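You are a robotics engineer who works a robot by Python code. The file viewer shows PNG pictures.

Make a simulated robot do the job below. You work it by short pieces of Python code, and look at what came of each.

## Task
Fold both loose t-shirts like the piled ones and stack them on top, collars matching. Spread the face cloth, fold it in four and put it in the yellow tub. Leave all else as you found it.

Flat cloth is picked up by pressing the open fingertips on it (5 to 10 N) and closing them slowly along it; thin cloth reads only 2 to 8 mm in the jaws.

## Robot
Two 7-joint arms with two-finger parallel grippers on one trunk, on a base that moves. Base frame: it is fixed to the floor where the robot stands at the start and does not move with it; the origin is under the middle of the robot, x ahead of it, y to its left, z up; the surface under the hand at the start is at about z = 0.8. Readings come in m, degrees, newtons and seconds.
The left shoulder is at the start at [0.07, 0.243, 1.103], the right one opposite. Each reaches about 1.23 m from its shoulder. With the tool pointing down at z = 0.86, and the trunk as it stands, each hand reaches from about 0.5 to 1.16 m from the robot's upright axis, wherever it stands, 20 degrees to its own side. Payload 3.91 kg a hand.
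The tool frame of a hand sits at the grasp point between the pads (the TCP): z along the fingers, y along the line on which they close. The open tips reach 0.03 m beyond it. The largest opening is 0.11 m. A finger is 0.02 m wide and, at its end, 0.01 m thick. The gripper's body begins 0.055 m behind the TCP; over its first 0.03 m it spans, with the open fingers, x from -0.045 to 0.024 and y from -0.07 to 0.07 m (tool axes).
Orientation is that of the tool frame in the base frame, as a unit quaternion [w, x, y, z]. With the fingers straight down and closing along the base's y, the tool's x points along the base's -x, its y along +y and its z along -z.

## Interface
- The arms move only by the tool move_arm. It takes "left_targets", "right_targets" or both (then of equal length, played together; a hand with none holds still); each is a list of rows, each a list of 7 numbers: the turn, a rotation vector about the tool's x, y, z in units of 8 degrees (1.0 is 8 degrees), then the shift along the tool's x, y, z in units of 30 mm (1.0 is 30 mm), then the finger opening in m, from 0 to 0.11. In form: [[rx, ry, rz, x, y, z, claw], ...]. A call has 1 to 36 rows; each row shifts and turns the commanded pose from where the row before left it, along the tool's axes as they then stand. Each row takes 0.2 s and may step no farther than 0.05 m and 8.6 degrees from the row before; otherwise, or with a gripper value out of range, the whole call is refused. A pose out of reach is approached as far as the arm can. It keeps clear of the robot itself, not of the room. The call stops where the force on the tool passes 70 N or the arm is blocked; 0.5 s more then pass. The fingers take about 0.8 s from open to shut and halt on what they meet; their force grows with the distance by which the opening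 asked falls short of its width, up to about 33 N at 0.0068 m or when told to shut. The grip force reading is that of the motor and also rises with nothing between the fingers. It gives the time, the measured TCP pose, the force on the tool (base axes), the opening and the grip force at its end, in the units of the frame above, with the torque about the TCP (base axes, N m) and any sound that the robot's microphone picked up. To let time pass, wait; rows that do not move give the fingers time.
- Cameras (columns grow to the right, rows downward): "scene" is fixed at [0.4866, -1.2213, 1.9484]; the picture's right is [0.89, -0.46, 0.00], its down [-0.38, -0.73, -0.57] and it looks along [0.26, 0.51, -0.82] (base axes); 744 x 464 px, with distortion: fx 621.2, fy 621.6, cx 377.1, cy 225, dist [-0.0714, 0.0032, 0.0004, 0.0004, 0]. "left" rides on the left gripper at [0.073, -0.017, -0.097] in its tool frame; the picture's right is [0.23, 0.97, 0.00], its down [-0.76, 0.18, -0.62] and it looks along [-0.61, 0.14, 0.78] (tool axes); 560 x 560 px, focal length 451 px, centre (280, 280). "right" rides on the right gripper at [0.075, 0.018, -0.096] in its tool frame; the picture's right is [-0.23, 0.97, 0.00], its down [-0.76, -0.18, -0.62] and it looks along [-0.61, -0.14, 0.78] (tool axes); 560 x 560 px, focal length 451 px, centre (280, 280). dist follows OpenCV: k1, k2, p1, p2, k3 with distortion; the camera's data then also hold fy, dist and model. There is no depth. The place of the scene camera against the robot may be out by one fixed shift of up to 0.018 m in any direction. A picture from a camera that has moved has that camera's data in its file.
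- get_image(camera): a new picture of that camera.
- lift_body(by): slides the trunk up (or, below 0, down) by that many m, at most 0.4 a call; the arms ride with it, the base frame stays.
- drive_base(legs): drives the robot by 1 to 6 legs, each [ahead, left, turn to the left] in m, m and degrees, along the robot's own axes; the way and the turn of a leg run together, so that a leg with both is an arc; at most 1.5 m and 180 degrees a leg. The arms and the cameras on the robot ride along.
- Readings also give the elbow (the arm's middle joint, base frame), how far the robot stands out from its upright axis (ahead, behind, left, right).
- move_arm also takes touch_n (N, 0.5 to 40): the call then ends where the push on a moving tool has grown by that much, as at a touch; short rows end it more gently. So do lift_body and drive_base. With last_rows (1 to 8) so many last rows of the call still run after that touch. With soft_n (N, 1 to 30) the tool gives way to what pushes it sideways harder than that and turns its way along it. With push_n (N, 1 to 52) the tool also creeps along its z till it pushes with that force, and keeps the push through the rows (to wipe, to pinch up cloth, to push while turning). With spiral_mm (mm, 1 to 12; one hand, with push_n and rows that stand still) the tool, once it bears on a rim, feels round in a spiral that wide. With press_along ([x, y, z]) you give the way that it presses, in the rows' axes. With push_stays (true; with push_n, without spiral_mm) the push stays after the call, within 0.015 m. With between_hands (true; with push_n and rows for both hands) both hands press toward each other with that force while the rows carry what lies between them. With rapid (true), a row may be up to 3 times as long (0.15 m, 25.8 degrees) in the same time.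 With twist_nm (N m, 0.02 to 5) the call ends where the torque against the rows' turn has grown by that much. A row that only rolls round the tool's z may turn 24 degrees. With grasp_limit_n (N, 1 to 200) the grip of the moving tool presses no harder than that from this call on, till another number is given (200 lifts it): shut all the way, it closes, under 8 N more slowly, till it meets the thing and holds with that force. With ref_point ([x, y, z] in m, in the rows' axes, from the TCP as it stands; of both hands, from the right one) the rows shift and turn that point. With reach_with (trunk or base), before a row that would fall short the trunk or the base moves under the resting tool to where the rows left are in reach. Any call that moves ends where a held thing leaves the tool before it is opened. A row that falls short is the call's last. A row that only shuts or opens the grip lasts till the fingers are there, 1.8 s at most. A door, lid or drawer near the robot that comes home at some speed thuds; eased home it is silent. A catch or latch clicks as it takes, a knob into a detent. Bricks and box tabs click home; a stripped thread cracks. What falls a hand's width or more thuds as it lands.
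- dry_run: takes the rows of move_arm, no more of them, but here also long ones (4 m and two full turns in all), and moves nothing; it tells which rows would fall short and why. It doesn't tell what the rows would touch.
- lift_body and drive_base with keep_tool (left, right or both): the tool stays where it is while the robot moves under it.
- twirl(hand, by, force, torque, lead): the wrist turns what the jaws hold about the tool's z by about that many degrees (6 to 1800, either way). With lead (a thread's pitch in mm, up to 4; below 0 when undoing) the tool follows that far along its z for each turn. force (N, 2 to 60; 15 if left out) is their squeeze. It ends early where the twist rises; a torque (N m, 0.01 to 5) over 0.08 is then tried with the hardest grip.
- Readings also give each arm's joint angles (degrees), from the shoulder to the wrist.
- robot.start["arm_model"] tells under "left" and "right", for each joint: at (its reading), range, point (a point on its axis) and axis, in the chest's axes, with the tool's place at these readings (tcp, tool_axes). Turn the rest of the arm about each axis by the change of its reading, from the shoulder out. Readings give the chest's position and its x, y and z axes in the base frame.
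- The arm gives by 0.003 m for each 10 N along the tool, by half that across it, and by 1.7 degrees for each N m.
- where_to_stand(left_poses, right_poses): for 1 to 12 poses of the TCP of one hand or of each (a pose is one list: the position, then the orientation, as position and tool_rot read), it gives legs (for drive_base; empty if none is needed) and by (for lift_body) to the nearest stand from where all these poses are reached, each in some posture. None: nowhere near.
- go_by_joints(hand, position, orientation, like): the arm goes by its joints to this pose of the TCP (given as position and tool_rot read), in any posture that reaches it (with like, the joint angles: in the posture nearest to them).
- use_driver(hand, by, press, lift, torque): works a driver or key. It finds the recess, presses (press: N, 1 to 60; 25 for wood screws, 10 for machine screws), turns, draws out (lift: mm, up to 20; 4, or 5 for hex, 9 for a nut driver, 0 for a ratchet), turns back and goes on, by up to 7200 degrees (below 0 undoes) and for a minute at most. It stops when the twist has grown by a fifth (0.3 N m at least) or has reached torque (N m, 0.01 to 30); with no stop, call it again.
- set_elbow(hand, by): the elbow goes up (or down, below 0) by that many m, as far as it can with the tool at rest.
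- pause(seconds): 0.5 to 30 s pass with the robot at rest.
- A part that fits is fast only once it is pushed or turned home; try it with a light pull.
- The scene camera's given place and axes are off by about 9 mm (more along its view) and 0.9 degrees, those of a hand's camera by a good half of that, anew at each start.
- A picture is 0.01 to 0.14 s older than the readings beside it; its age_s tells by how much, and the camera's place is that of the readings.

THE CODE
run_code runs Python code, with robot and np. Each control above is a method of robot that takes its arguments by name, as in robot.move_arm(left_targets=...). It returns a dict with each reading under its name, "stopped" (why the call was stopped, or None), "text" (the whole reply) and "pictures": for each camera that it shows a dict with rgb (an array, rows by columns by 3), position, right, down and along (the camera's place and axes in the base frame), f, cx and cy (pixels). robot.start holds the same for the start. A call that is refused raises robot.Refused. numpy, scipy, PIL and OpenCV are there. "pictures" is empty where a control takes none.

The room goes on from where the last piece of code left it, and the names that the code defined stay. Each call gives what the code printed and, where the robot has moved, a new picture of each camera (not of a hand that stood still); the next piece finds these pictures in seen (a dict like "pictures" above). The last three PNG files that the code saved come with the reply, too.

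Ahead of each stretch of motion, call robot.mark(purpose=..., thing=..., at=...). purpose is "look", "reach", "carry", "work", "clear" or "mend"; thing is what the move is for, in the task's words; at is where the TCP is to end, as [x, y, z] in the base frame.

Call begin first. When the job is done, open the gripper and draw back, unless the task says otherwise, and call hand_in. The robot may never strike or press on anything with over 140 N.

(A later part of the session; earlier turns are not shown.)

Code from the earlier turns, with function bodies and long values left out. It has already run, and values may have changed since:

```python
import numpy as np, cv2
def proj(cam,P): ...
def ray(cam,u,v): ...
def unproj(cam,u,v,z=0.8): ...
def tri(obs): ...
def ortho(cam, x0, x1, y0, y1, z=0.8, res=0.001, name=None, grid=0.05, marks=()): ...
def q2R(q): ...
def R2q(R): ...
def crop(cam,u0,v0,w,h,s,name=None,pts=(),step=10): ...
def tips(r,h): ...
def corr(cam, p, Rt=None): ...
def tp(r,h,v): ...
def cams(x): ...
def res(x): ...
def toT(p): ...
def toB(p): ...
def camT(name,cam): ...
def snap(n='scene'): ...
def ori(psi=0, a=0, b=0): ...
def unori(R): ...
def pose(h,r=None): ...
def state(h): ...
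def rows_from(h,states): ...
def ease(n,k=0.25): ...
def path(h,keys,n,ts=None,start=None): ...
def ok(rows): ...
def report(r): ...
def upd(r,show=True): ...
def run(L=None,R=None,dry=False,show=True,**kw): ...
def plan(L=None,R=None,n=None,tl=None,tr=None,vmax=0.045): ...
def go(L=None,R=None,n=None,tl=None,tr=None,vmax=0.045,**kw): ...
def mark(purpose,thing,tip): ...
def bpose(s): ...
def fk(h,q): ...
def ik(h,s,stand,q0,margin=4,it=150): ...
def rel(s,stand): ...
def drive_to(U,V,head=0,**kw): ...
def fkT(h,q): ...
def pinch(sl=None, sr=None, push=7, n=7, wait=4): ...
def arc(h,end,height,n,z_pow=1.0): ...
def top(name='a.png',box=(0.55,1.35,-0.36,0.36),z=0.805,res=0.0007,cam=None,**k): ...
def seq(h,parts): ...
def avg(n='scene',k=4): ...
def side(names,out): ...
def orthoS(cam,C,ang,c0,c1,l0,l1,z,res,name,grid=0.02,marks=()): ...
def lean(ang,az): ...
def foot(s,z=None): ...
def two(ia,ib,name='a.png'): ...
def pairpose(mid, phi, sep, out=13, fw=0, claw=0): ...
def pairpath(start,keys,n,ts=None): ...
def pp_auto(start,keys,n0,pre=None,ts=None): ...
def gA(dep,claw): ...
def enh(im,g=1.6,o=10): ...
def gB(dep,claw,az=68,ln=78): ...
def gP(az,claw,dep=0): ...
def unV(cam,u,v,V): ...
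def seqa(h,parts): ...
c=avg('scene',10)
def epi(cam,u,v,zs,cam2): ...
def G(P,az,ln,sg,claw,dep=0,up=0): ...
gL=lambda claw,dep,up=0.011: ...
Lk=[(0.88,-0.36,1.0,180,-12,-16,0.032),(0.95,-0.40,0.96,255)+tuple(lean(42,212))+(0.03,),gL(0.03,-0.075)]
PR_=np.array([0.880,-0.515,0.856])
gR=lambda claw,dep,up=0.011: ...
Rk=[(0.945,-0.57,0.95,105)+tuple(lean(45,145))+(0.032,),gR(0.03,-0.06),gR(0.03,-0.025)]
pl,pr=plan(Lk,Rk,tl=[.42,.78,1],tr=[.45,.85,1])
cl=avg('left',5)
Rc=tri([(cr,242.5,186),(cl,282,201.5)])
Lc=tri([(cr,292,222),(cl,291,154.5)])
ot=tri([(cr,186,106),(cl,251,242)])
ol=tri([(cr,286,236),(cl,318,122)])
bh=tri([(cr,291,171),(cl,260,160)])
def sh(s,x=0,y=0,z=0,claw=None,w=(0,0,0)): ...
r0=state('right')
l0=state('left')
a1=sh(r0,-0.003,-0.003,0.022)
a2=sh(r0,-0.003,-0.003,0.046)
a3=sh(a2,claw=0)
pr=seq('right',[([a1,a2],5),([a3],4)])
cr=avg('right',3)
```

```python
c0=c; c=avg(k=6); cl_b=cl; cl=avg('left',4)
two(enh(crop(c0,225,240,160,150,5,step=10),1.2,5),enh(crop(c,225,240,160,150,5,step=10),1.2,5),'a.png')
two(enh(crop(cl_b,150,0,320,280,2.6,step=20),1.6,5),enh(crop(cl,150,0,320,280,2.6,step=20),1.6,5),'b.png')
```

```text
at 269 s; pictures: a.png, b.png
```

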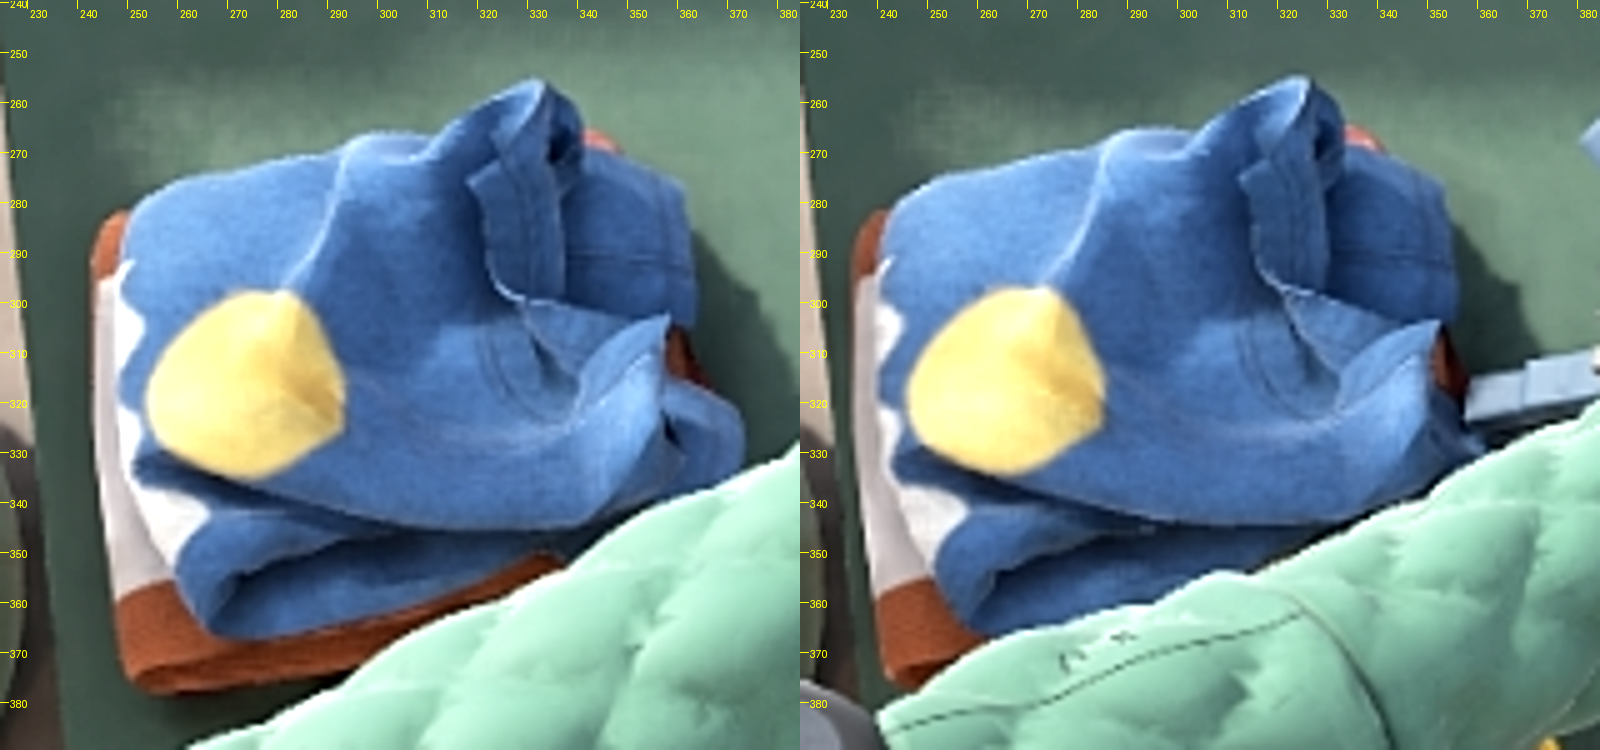

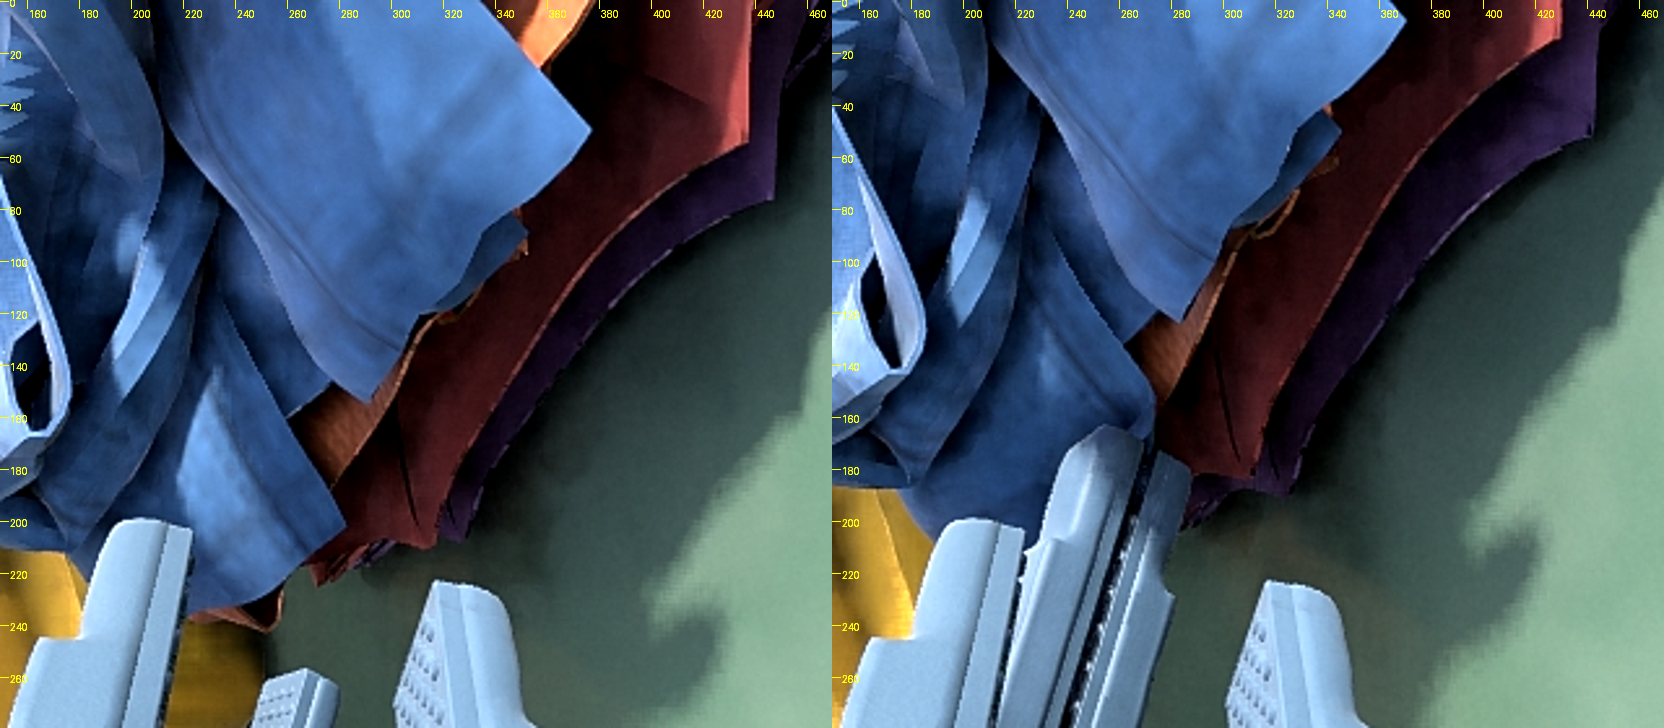

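```python
r0=state('right')
k1=sh(r0,w=(0.025,-0.006,0.012)); k2=sh(r0,w=(0.058,-0.03,0.022)); k2[3]=76; k2[4:6]=lean(56,155)
r=go(R=[k1,k2],n=8,dry=True)
if 'every row' in r['text']:
    mark('mend','blue t-shirt',k2); r=go(R=[k1,k2],n=8)
    c=avg(k=4); cl=avg('left',4); cr=avg('right',4)
    two(enh(crop(c,225,240,160,150,5,step=10),1.2,5),enh(crop(cl,150,0,320,280,2.6,step=20),1.6,5),'a.png')
```

```text
every row is in reach
t 271.1 stopped: None
  left tip [ 0.9292 -0.4423  0.9076] ori [-65.2 -54.3 -25.2] open 0.0303 grip 0.0 F [0.1, -0.2, 0.7] q [92.7, -9.7, -107.2, 49.6, -17.8, 91.0, 165.6] elb [0.8  0.03 1.12]
  right tip [ 0.9176 -0.5352  0.8746] ori [ 76.1 -50.7  23.6] open 0.0017 grip 33.0 F [-0.8, 0.1, -0.1] q [102.6, 53.7, -121.5, 78.2, 141.8, -110.8, -54.4] elb [ 0.62 -0.75  1.16]
at 272 s; pictures: scene, right, a.png
```

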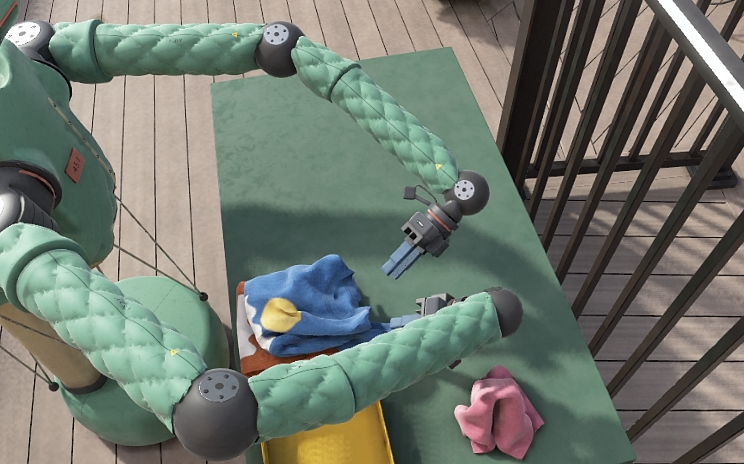

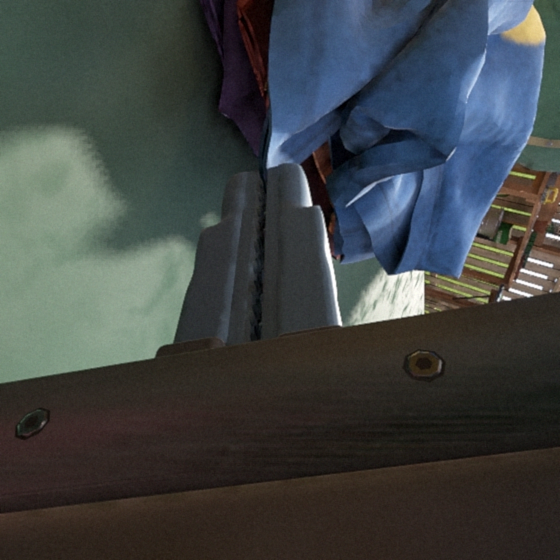

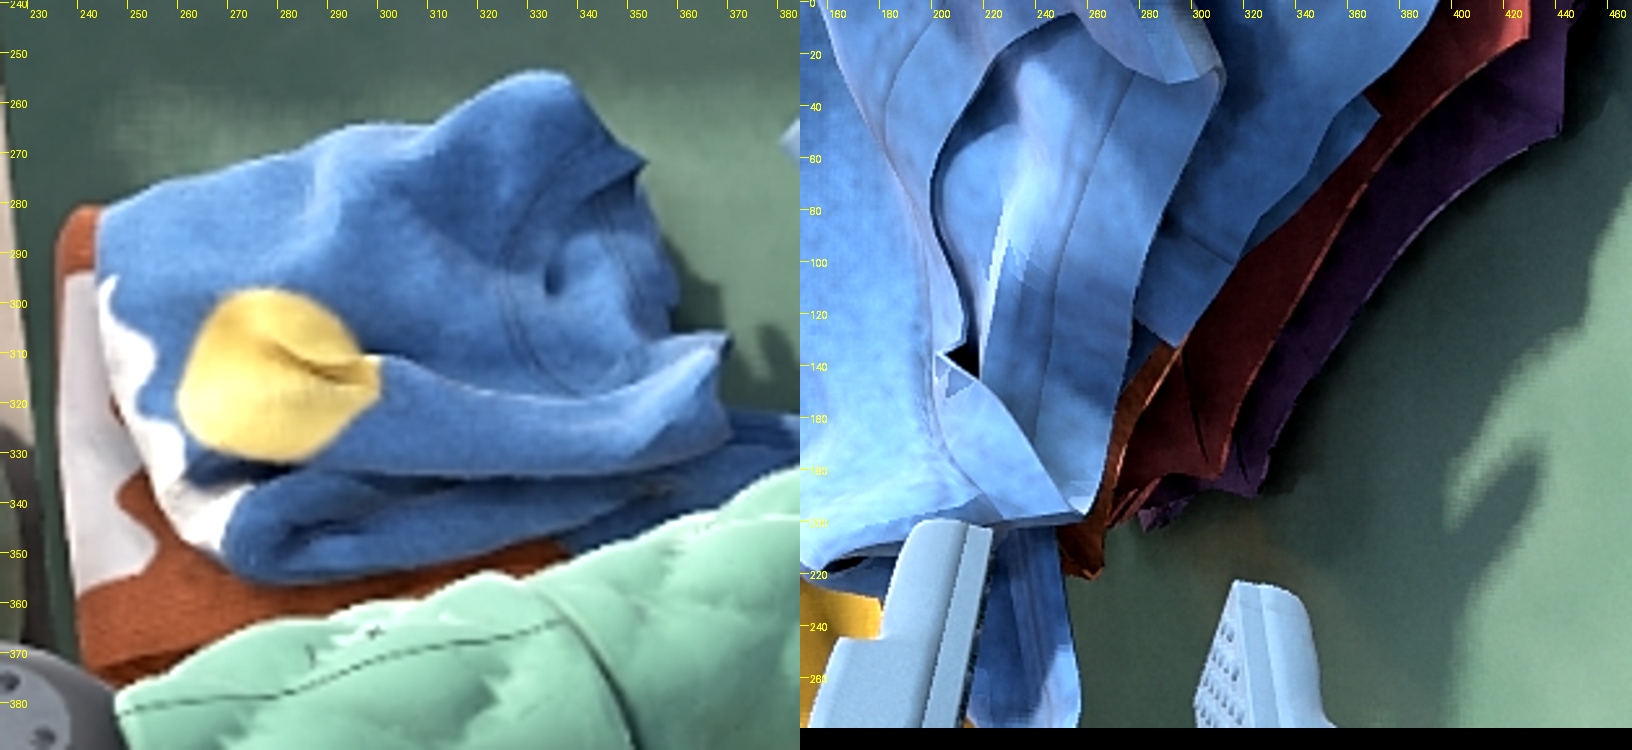

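```python
cl=avg('left',8); c=avg(k=8); cr=avg('right',6)
Lc=tri([(cl,295,133),(c,360,300)]); print(Lc)
pts=[unproj(cl,295,133,z) for z in(0.845,0.85,0.855,0.86)]
print(np.round(pts,3))
two(enh(crop(cl,230,20,160,160,5,step=10),2.0,5),enh(crop(cr,290,130,160,160,5,step=10,pts=proj(cr,np.array(pts))),1.8,5),'a.png')
enh(crop(c,330,260,50,60,14,step=5,pts=proj(c,np.array(pts))),1.4,10).save('b.png')
```

```text
(array([ 0.86770233, -0.46099224,  0.85956875]), [0.0012410639542016703, 0.0012410639542016816])
[[ 0.852 -0.477  0.845]
 [ 0.857 -0.471  0.85 ]
 [ 0.862 -0.466  0.855]
 [ 0.867 -0.46   0.86 ]]
at 278 s; pictures: a.png, b.png
```

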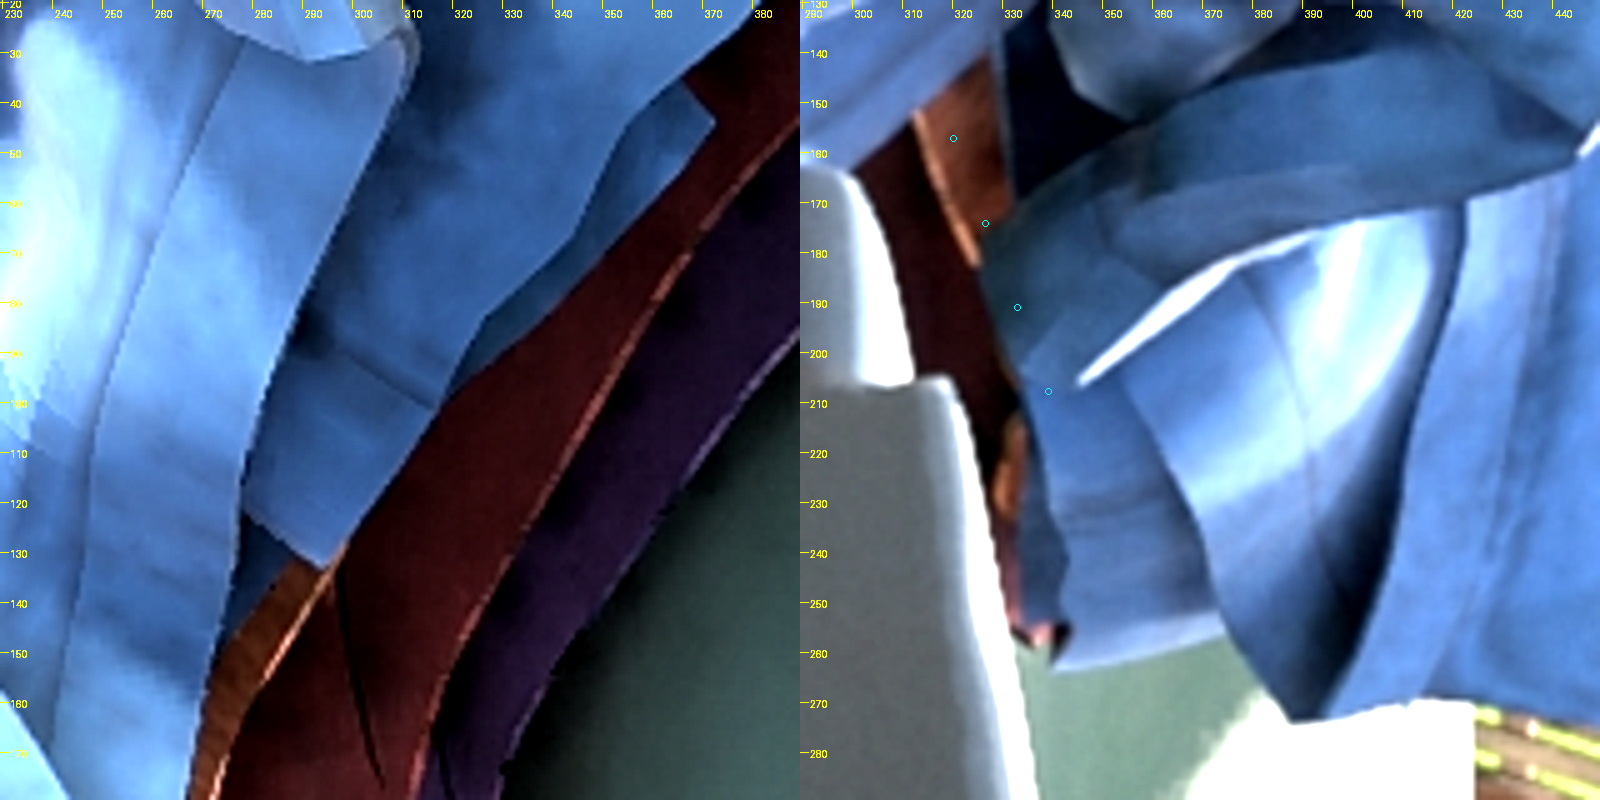

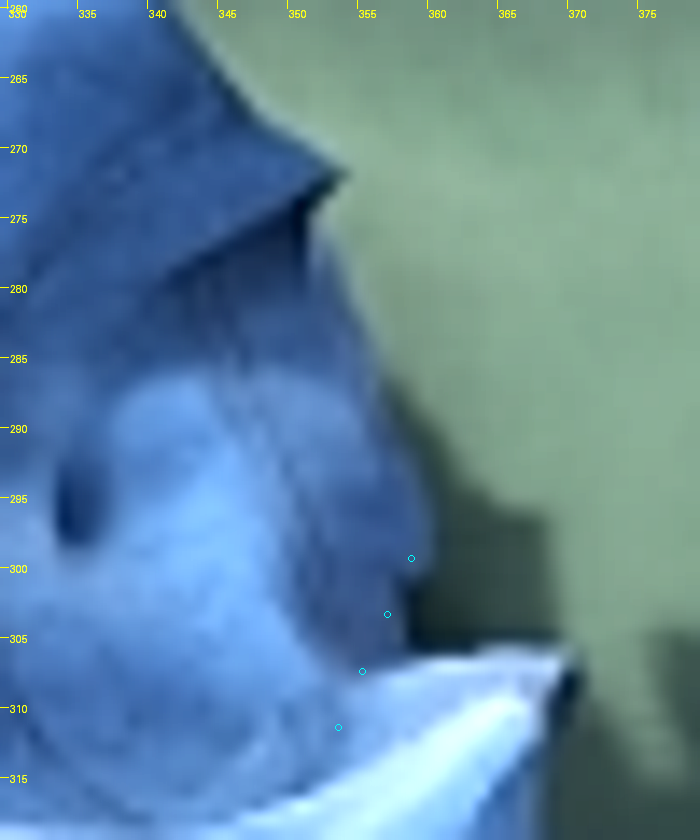

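```python
PL_=np.array([0.8665,-0.4605,0.859])
def gL(claw,dep,x=0.007,y=0.0): return sh(G(PL_,200,70,+1,claw,dep,0),x,y,0)
Lk=[gL(0.02,-0.035),gL(0.016,-0.006)]
r=go(Lk,n=7,dry=True)
if 'every row' in r['text']:
    mark('mend','blue t-shirt',gL(0,0.014)); r=go(Lk,n=7)
    cl=avg('left',4); cr=avg('right',4)
    two(enh(crop(cl,190,100,180,180,4.5,step=10,pts=proj(cl,foot(gL(0.016,0.014)))),1.5,5),enh(crop(cr,290,130,180,180,4.5,step=10,pts=proj(cr,foot(gL(0.016,0.014)))),1.5,5),'a.png')
```

```text
every row is in reach
t 283.9 stopped: None
  left tip [ 0.8692 -0.4517  0.8601] ori [-69.8 -65.5 -23.8] open 0.016 grip 0.1 F [0.4, -0.3, 0.3] q [86.7, -9.8, -106.1, 53.0, -15.3, 92.5, 163.8] elb [0.79 0.03 1.06]
  right tip [ 0.9176 -0.5352  0.8745] ori [ 76.1 -50.9  23.6] open 0.0017 grip 32.8 F [-0.7, 0.0, -0.2] q [102.6, 53.6, -121.5, 78.2, 141.8, -110.8, -54.4] elb [ 0.62 -0.75  1.16]
at 285 s; pictures: scene, left, a.png
```

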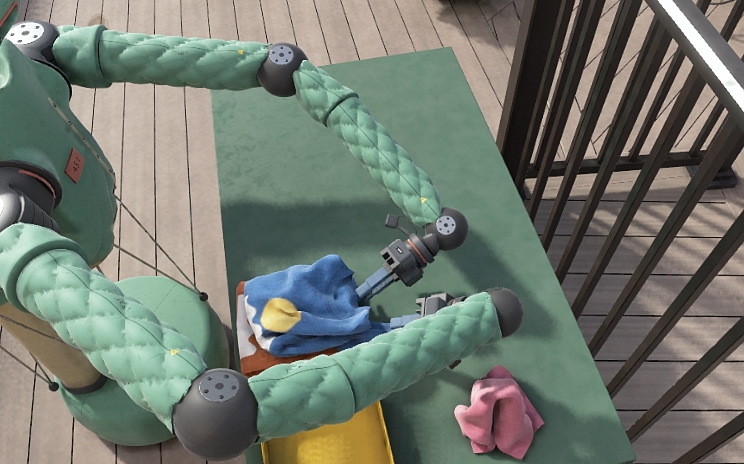

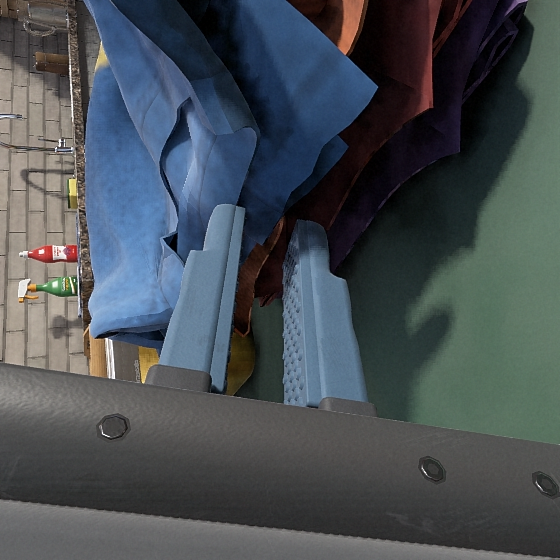

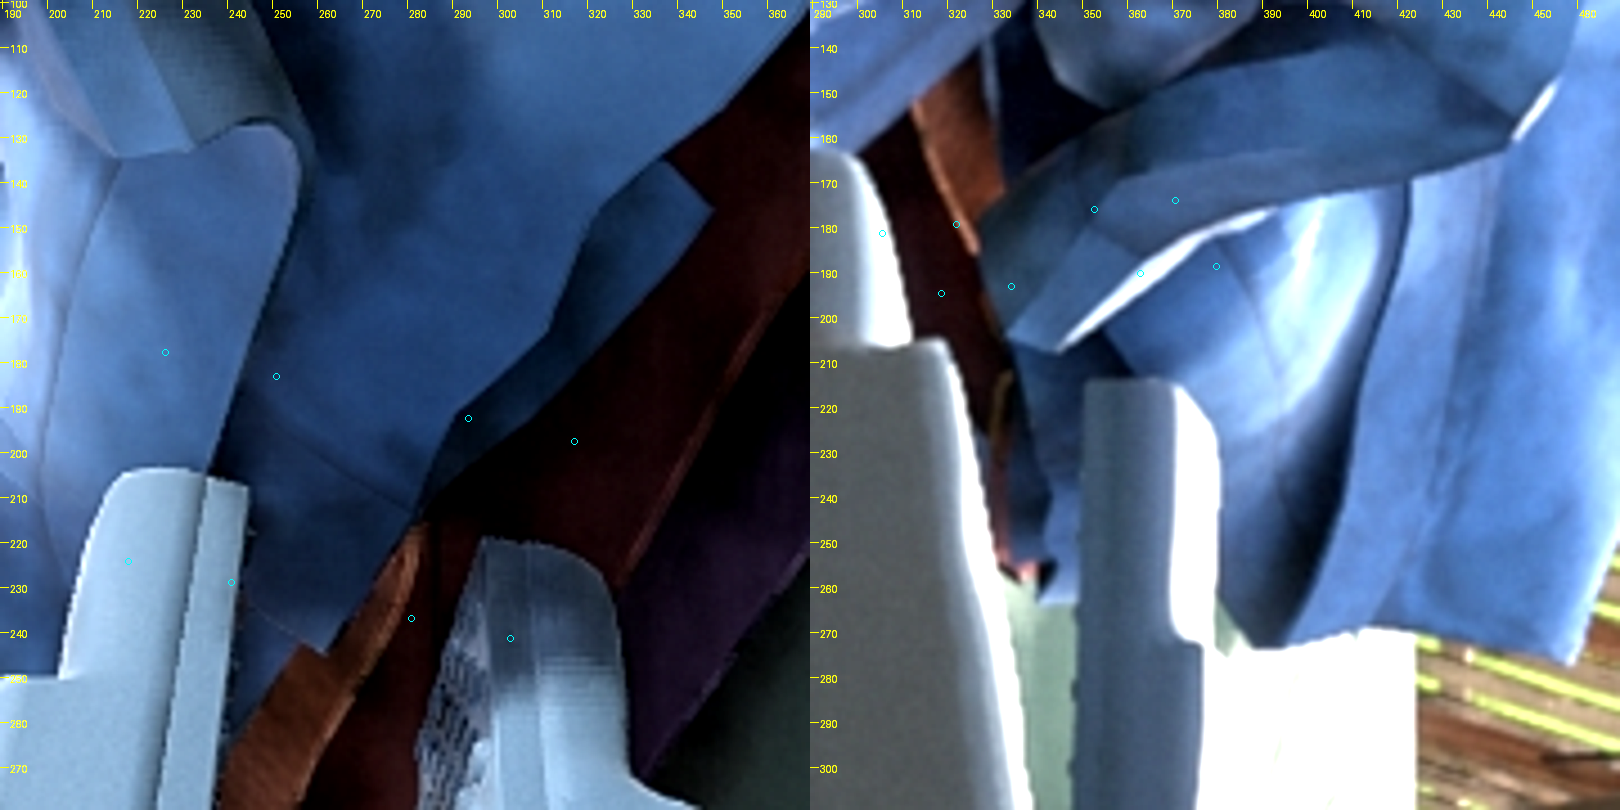

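```python
l0=state('left'); l0[3]%=360
a2=sh(l0,-0.004,-0.0015,0.019); a3=sh(a2,claw=0)
pl=seq('left',[([a2],4),([a3],3)]); pl[-2:,6]=0
r=run(pl)
cl=avg('left',4); enh(crop(cl,180,100,180,180,4.5,step=10),1.5,5).save('a.png')
```

```text
t 295.2 stopped: None
  left tip [ 0.853  -0.462   0.8553] ori [-69.8 -65.6 -23.9] open 0.002 grip 8.4 F [0.5, -0.2, 0.4] q [86.4, -9.9, -106.1, 54.9, -15.4, 90.5, 164.2] elb [0.79 0.03 1.06]
  right tip [ 0.9175 -0.5352  0.8745] ori [ 76.1 -50.9  23.6] open 0.0017 grip 33.0 F [-0.9, 0.2, -0.3] q [102.6, 53.6, -121.5, 78.2, 141.8, -110.8, -54.4] elb [ 0.62 -0.75  1.16]
at 296 s; pictures: scene, left, a.png
```

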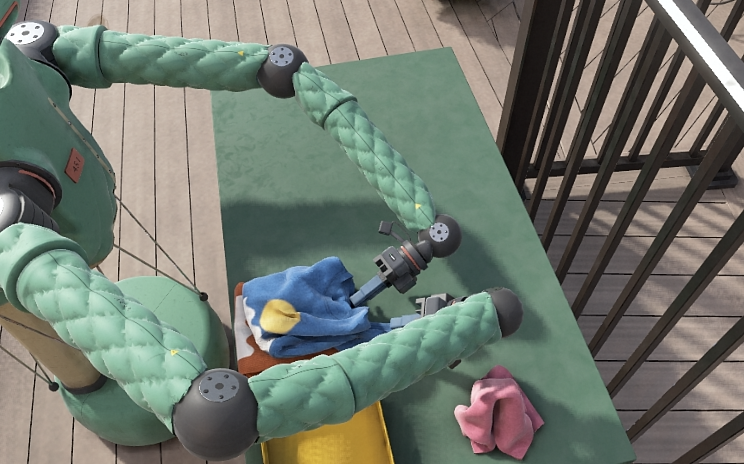

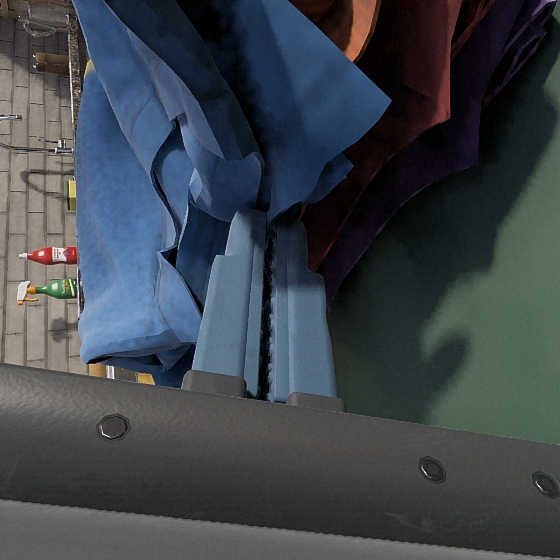

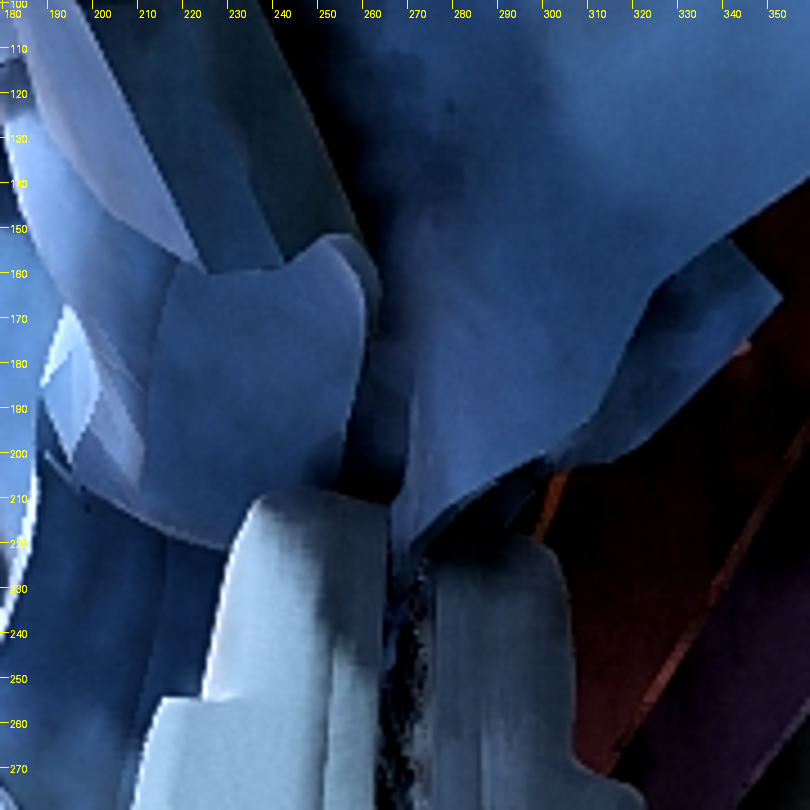

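```python
K=lambda U,V,z,ps,ln,az,cl_=0: (U,V,z,ps)+tuple(lean(ln,az))+(cl_,)
Lk=[K(0.895,-0.43,0.94,278,54,205),K(0.92,-0.34,1.11,232,26,235),K(0.98,-0.22,1.29,180,18,300),K(1.06,-0.06,1.385,125,28,340)]
Rk=[K(0.91,-0.55,0.945,88,43,150),K(0.88,-0.565,1.11,122,19,115),K(0.845,-0.475,1.29,155,20,45),K(0.805,-0.235,1.385,175,32,20)]
ts=[.18,.45,.73,1]
pl,pr=plan(Lk,Rk,tl=ts,tr=ts); print(len(pl),ok(rows_from('left',pl)),ok(rows_from('right',pr)),np.round(np.linalg.norm(pl[:,:3]-pr[:,:3],axis=1),3))
r=run(pl,pr,dry=True)
if 'every row' in r['text']:
    mark('mend','blue t-shirt',pl[-1]); r=run(pl,pr)
```

```text
36 False True [0.099 0.099 0.098 0.099 0.1   0.103 0.108 0.115 0.124 0.135 0.147 0.161
 0.176 0.191 0.206 0.221 0.235 0.246 0.255 0.262 0.268 0.273 0.278 0.284
 0.291 0.296 0.299 0.3   0.301 0.302 0.303 0.305 0.306 0.307 0.309 0.309]
every row is in reach
Traceback (most recent call last):
  File "code115", line 8, in <module>
    mark('mend','blue t-shirt',pl[-1]); r=run(pl,pr)
                                          ~~~^^^^^^^
  File "code6", line 50, in run
    r=robot.move_arm(**a,**kw)
Refused: row 14 steps farther than a row can; nothing moved
at 298 s; pictures: scene
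```

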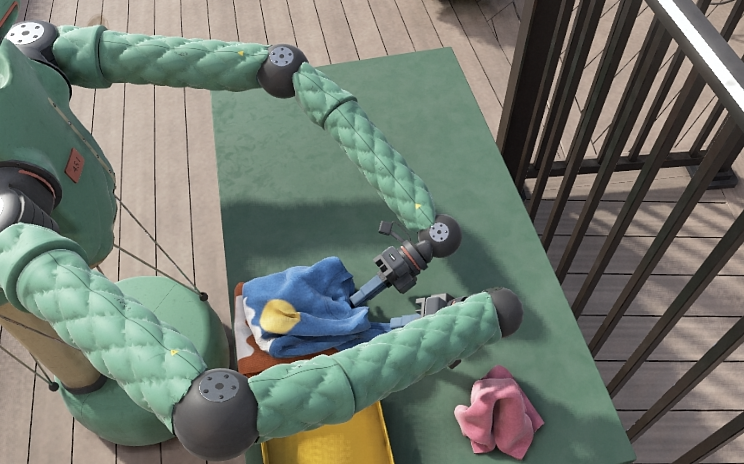

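```python
Lk=[K(0.895,-0.43,0.94,278,54,205),K(0.92,-0.34,1.11,240,27,232),K(0.98,-0.22,1.29,195,18,295),K(1.06,-0.06,1.385,145,26,335)]
ts=[.17,.45,.73,1]
pl,pr=plan(Lk,Rk,tl=ts,tr=ts); good=ok(rows_from('left',pl)) and ok(rows_from('right',pr)); print(len(pl),good)
r=run(pl,pr,dry=True)
if good and 'every row' in r['text']:
    mark('mend','blue t-shirt',pl[-1]); r=run(pl,pr)
```

```text
31 True
every row is in reach
t 304.7 stopped: None
  left tip [ 1.0607 -0.059   1.3847] ori [145.4  23.4 -11.1] open 0.002 grip 7.9 F [0.3, -0.5, -0.5] q [124.2, 24.2, -88.9, 75.8, -75.5, 88.8, 19.4] elb [0.68 0.34 1.39]
  right tip [ 0.8045 -0.2352  1.3851] ori [174.9  29.9  11.1] open 0.0014 grip 33.0 F [0.1, -0.4, -0.4] q [137.7, 49.2, -88.7, 114.0, 110.1, -88.8, -104.9] elb [ 0.53 -0.72  1.38]
at 305 s; pictures: scene, right, left
```

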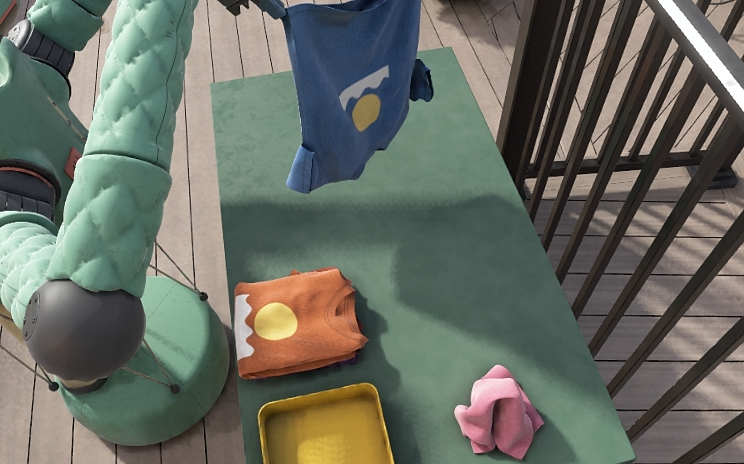

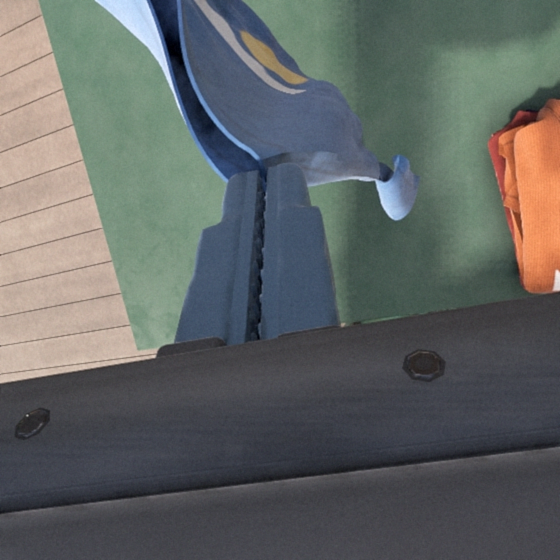

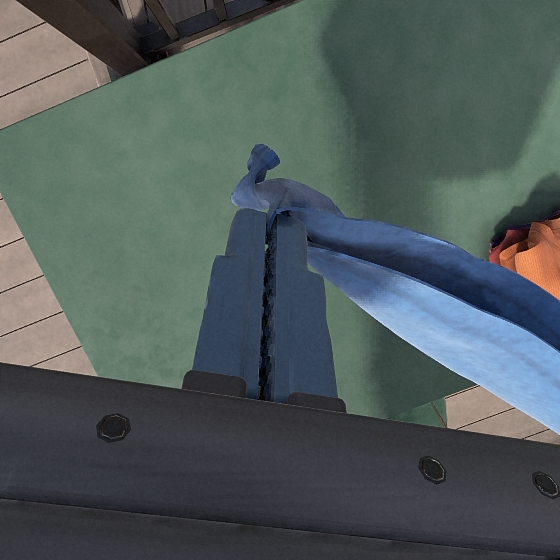

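```python
c=avg(k=4); cr=avg('right',2); cl=avg('left',2)
enh(crop(c,260,0,200,210,5,step=10),1.6,10).save('a.png')
ortho(c,0.55,0.95,-0.66,-0.3,z=0.85,res=0.0005,name='b.png')
print(tri([(c,305,192),(cr,404,218)]),tri([(c,428,100),(cl,262,146)]),tri([(c,357,178),(cr,352,118)]))
```

```text
(array([ 0.78090767, -0.23823641,  0.95549797]), [0.01982927892875724, 0.01982927892875731]) (array([ 1.11170557, -0.07167531,  0.99138258]), [0.004008979051477591, 0.00400897905147756]) (array([ 0.9089413 , -0.19046135,  0.90669529]), [0.010167829154225708, 0.010167829154226083])
at 309 s; pictures: a.png, b.png
```

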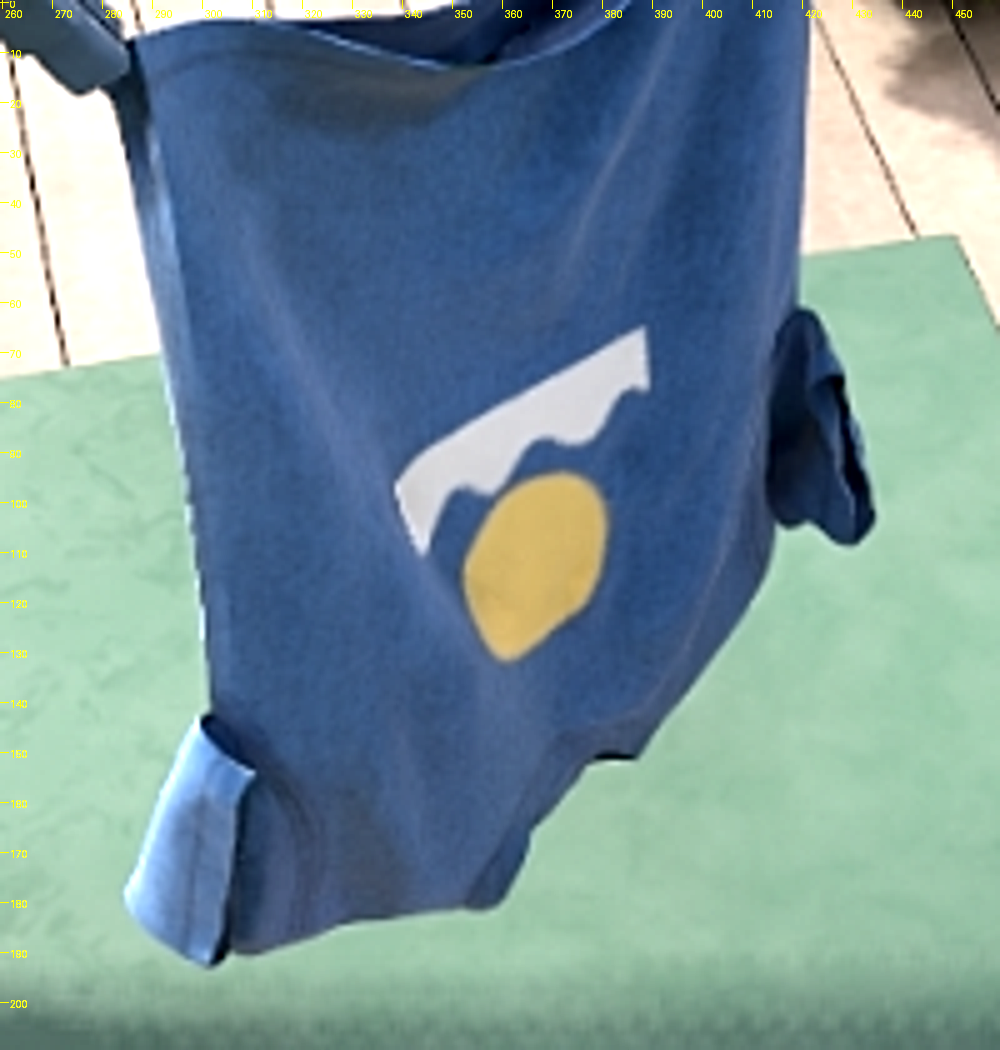

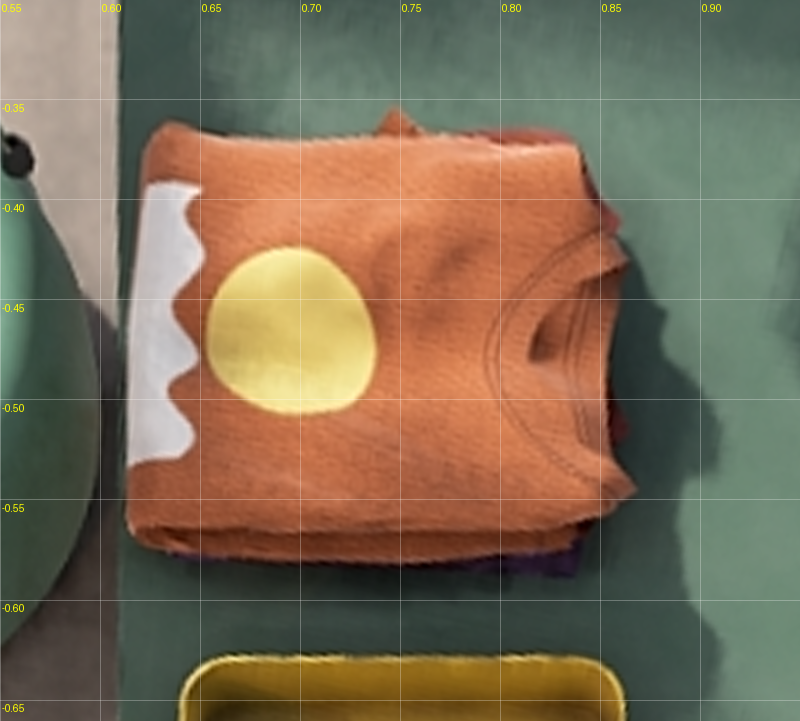

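```python
Lk=[K(1.10,0.11,1.38,92,28,350),K(1.114,0.28,1.33,40,26,355)]
Rk=[K(0.785,0.03,1.38,178,33,25),K(0.786,0.28,1.33,182,32,35)]
pl,pr=plan(Lk,Rk,tl=[.5,1],tr=[.5,1],vmax=0.035); good=ok(rows_from('left',pl)) and ok(rows_from('right',pr)); print(len(pl),good,np.round(np.linalg.norm(pl[:,:3]-pr[:,:3],axis=1),3))
r=run(pl,pr,dry=True)
if good and 'every row' in r['text']:
    mark('mend','blue t-shirt',pl[-1]); r=run(pl,pr)
```

```text
19 True [0.311 0.312 0.313 0.315 0.317 0.32  0.322 0.324 0.325 0.325 0.325 0.326
 0.326 0.327 0.328 0.328 0.328 0.328 0.328]
every row is in reach
t 313.8 stopped: None
  left tip [1.1154 0.2796 1.3322] ori [39.8 26.2 -2.2] open 0.002 grip 8.8 F [-0.1, 0.1, -0.2] q [120.7, 43.7, -90.5, 75.0, -85.9, 92.0, -109.0] elb [0.62 0.5  1.31]
  right tip [0.7858 0.2808 1.3289] ori [-178.    26.4   18.2] open 0.0014 grip 33.0 F [-0.1, -0.9, -0.7] q [134.4, 0.0, -88.9, 88.7, 106.7, -73.9, -87.8] elb [ 0.66 -0.3   1.48]
at 314 s; pictures: scene, right, left
```

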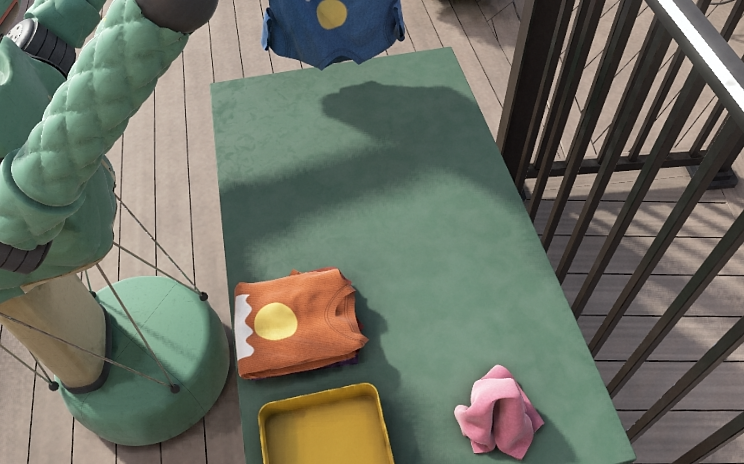

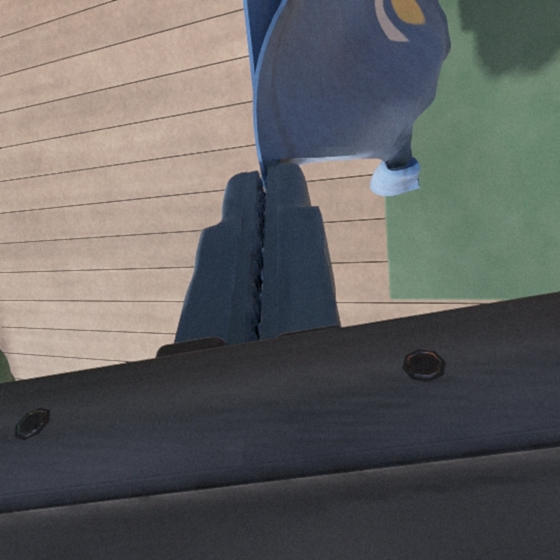

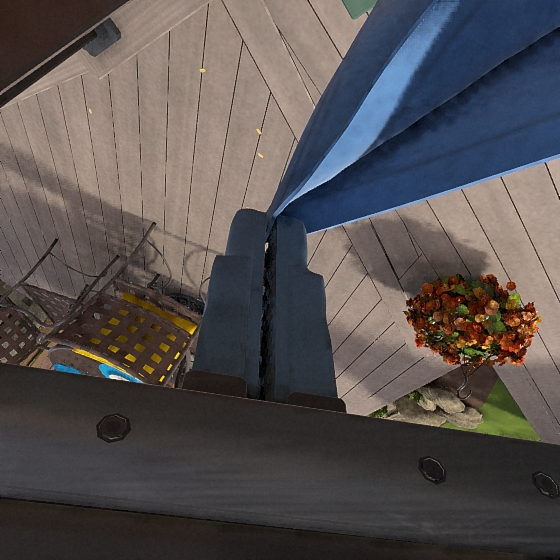

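```python
c=avg(k=3); cl=avg('left',2); cr=avg('right',1)
two(enh(crop(c,250,0,170,90,6,step=10),1.8,10),enh(crop(cl,220,170,110,110,5,step=10),1.8,5),'a.png')
enh(crop(cr,330,0,150,220,4,step=10),1.4,10).save('b.png')
```

```text
at 315 s; pictures: a.png, b.png
```

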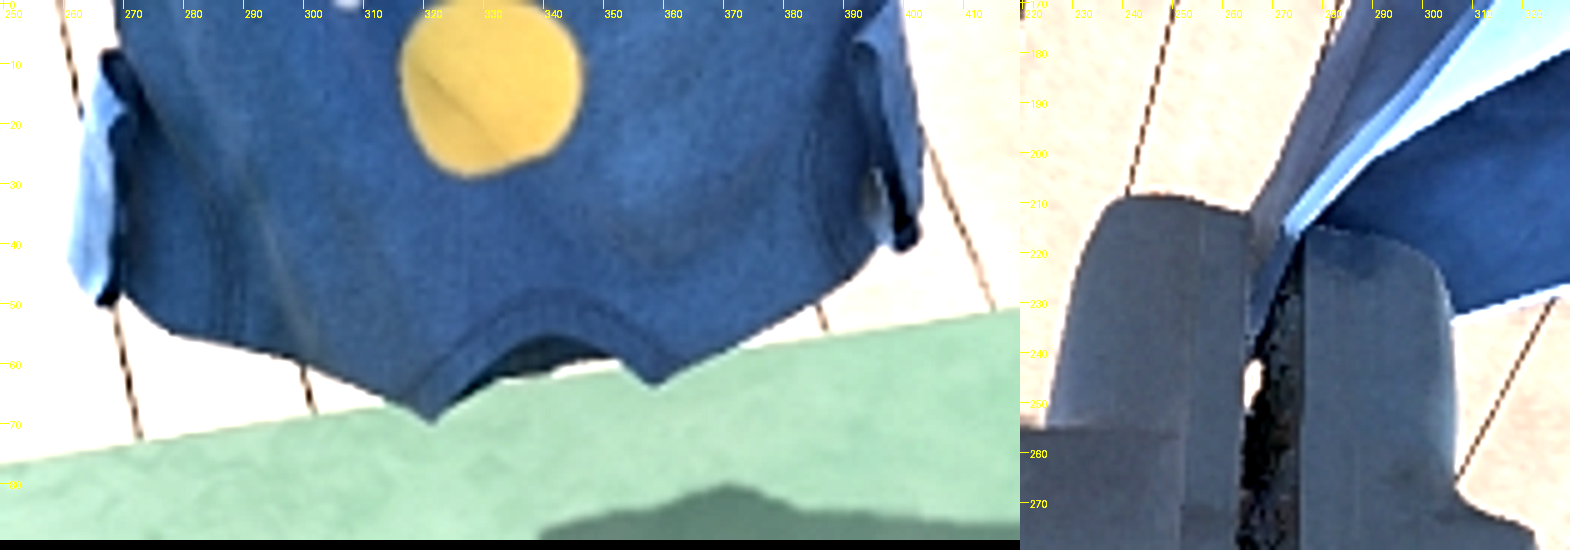

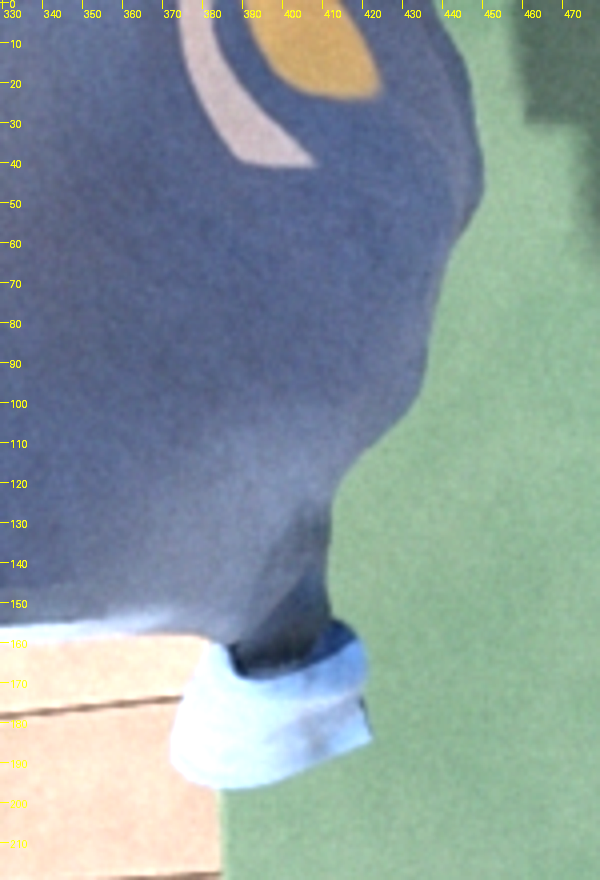

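```python
VZ=[(0.272,1.275),(0.20,1.205),(0.04,1.065),(-0.12,0.935),(-0.21,0.86),(-0.248,0.824)]
Lo=[(35,22,0),(28,16,4),(18,6,10),(10,-2,18),(5,-6,26),(3,-8,32)]
Ro=[(182,26,16),(182,24,14),(182,18,14),(180,12,18),(180,9,25),(180,8,30)]
Lk=[(1.113,v,z)+o+(0,) for (v,z),o in zip(VZ,Lo)]
Rk=[(0.788,v,z)+o+(0,) for (v,z),o in zip(VZ,Ro)]
dd=np.linalg.norm(np.diff(np.array([(0.28,1.33)]+VZ),axis=0),axis=1);ts=list(np.cumsum(dd)/dd.sum())
pl,pr=plan(Lk,Rk,n=28,tl=ts,tr=ts); good=ok(rows_from('left',pl)) and ok(rows_from('right',pr)); print(good)
r=run(pl,pr,dry=True)
if good and 'every row' in r['text']:
    mark('mend','blue t-shirt',Lk[-1]); r=run(pl,pr); top();
```

```text
True
every row is in reach
t 321.2 stopped: None
  left tip [ 1.1118 -0.2491  0.825 ] ori [ 2.9 -7.9 32. ] open 0.002 grip 8.7 F [-0.1, 0.0, -0.4] q [91.3, -15.0, -110.3, 36.3, -88.0, 108.1, -129.3] elb [ 0.78 -0.02  1.1 ]
  right tip [ 0.7892 -0.248   0.8249] ori [-179.9    7.9   29.8] open 0.0014 grip 33.0 F [-0.2, -0.4, -0.3] q [104.9, 62.0, -118.5, 132.5, 88.0, -43.2, -111.7] elb [ 0.56 -0.8   1.16]
at 321 s; pictures: scene, right, left, a.png
```

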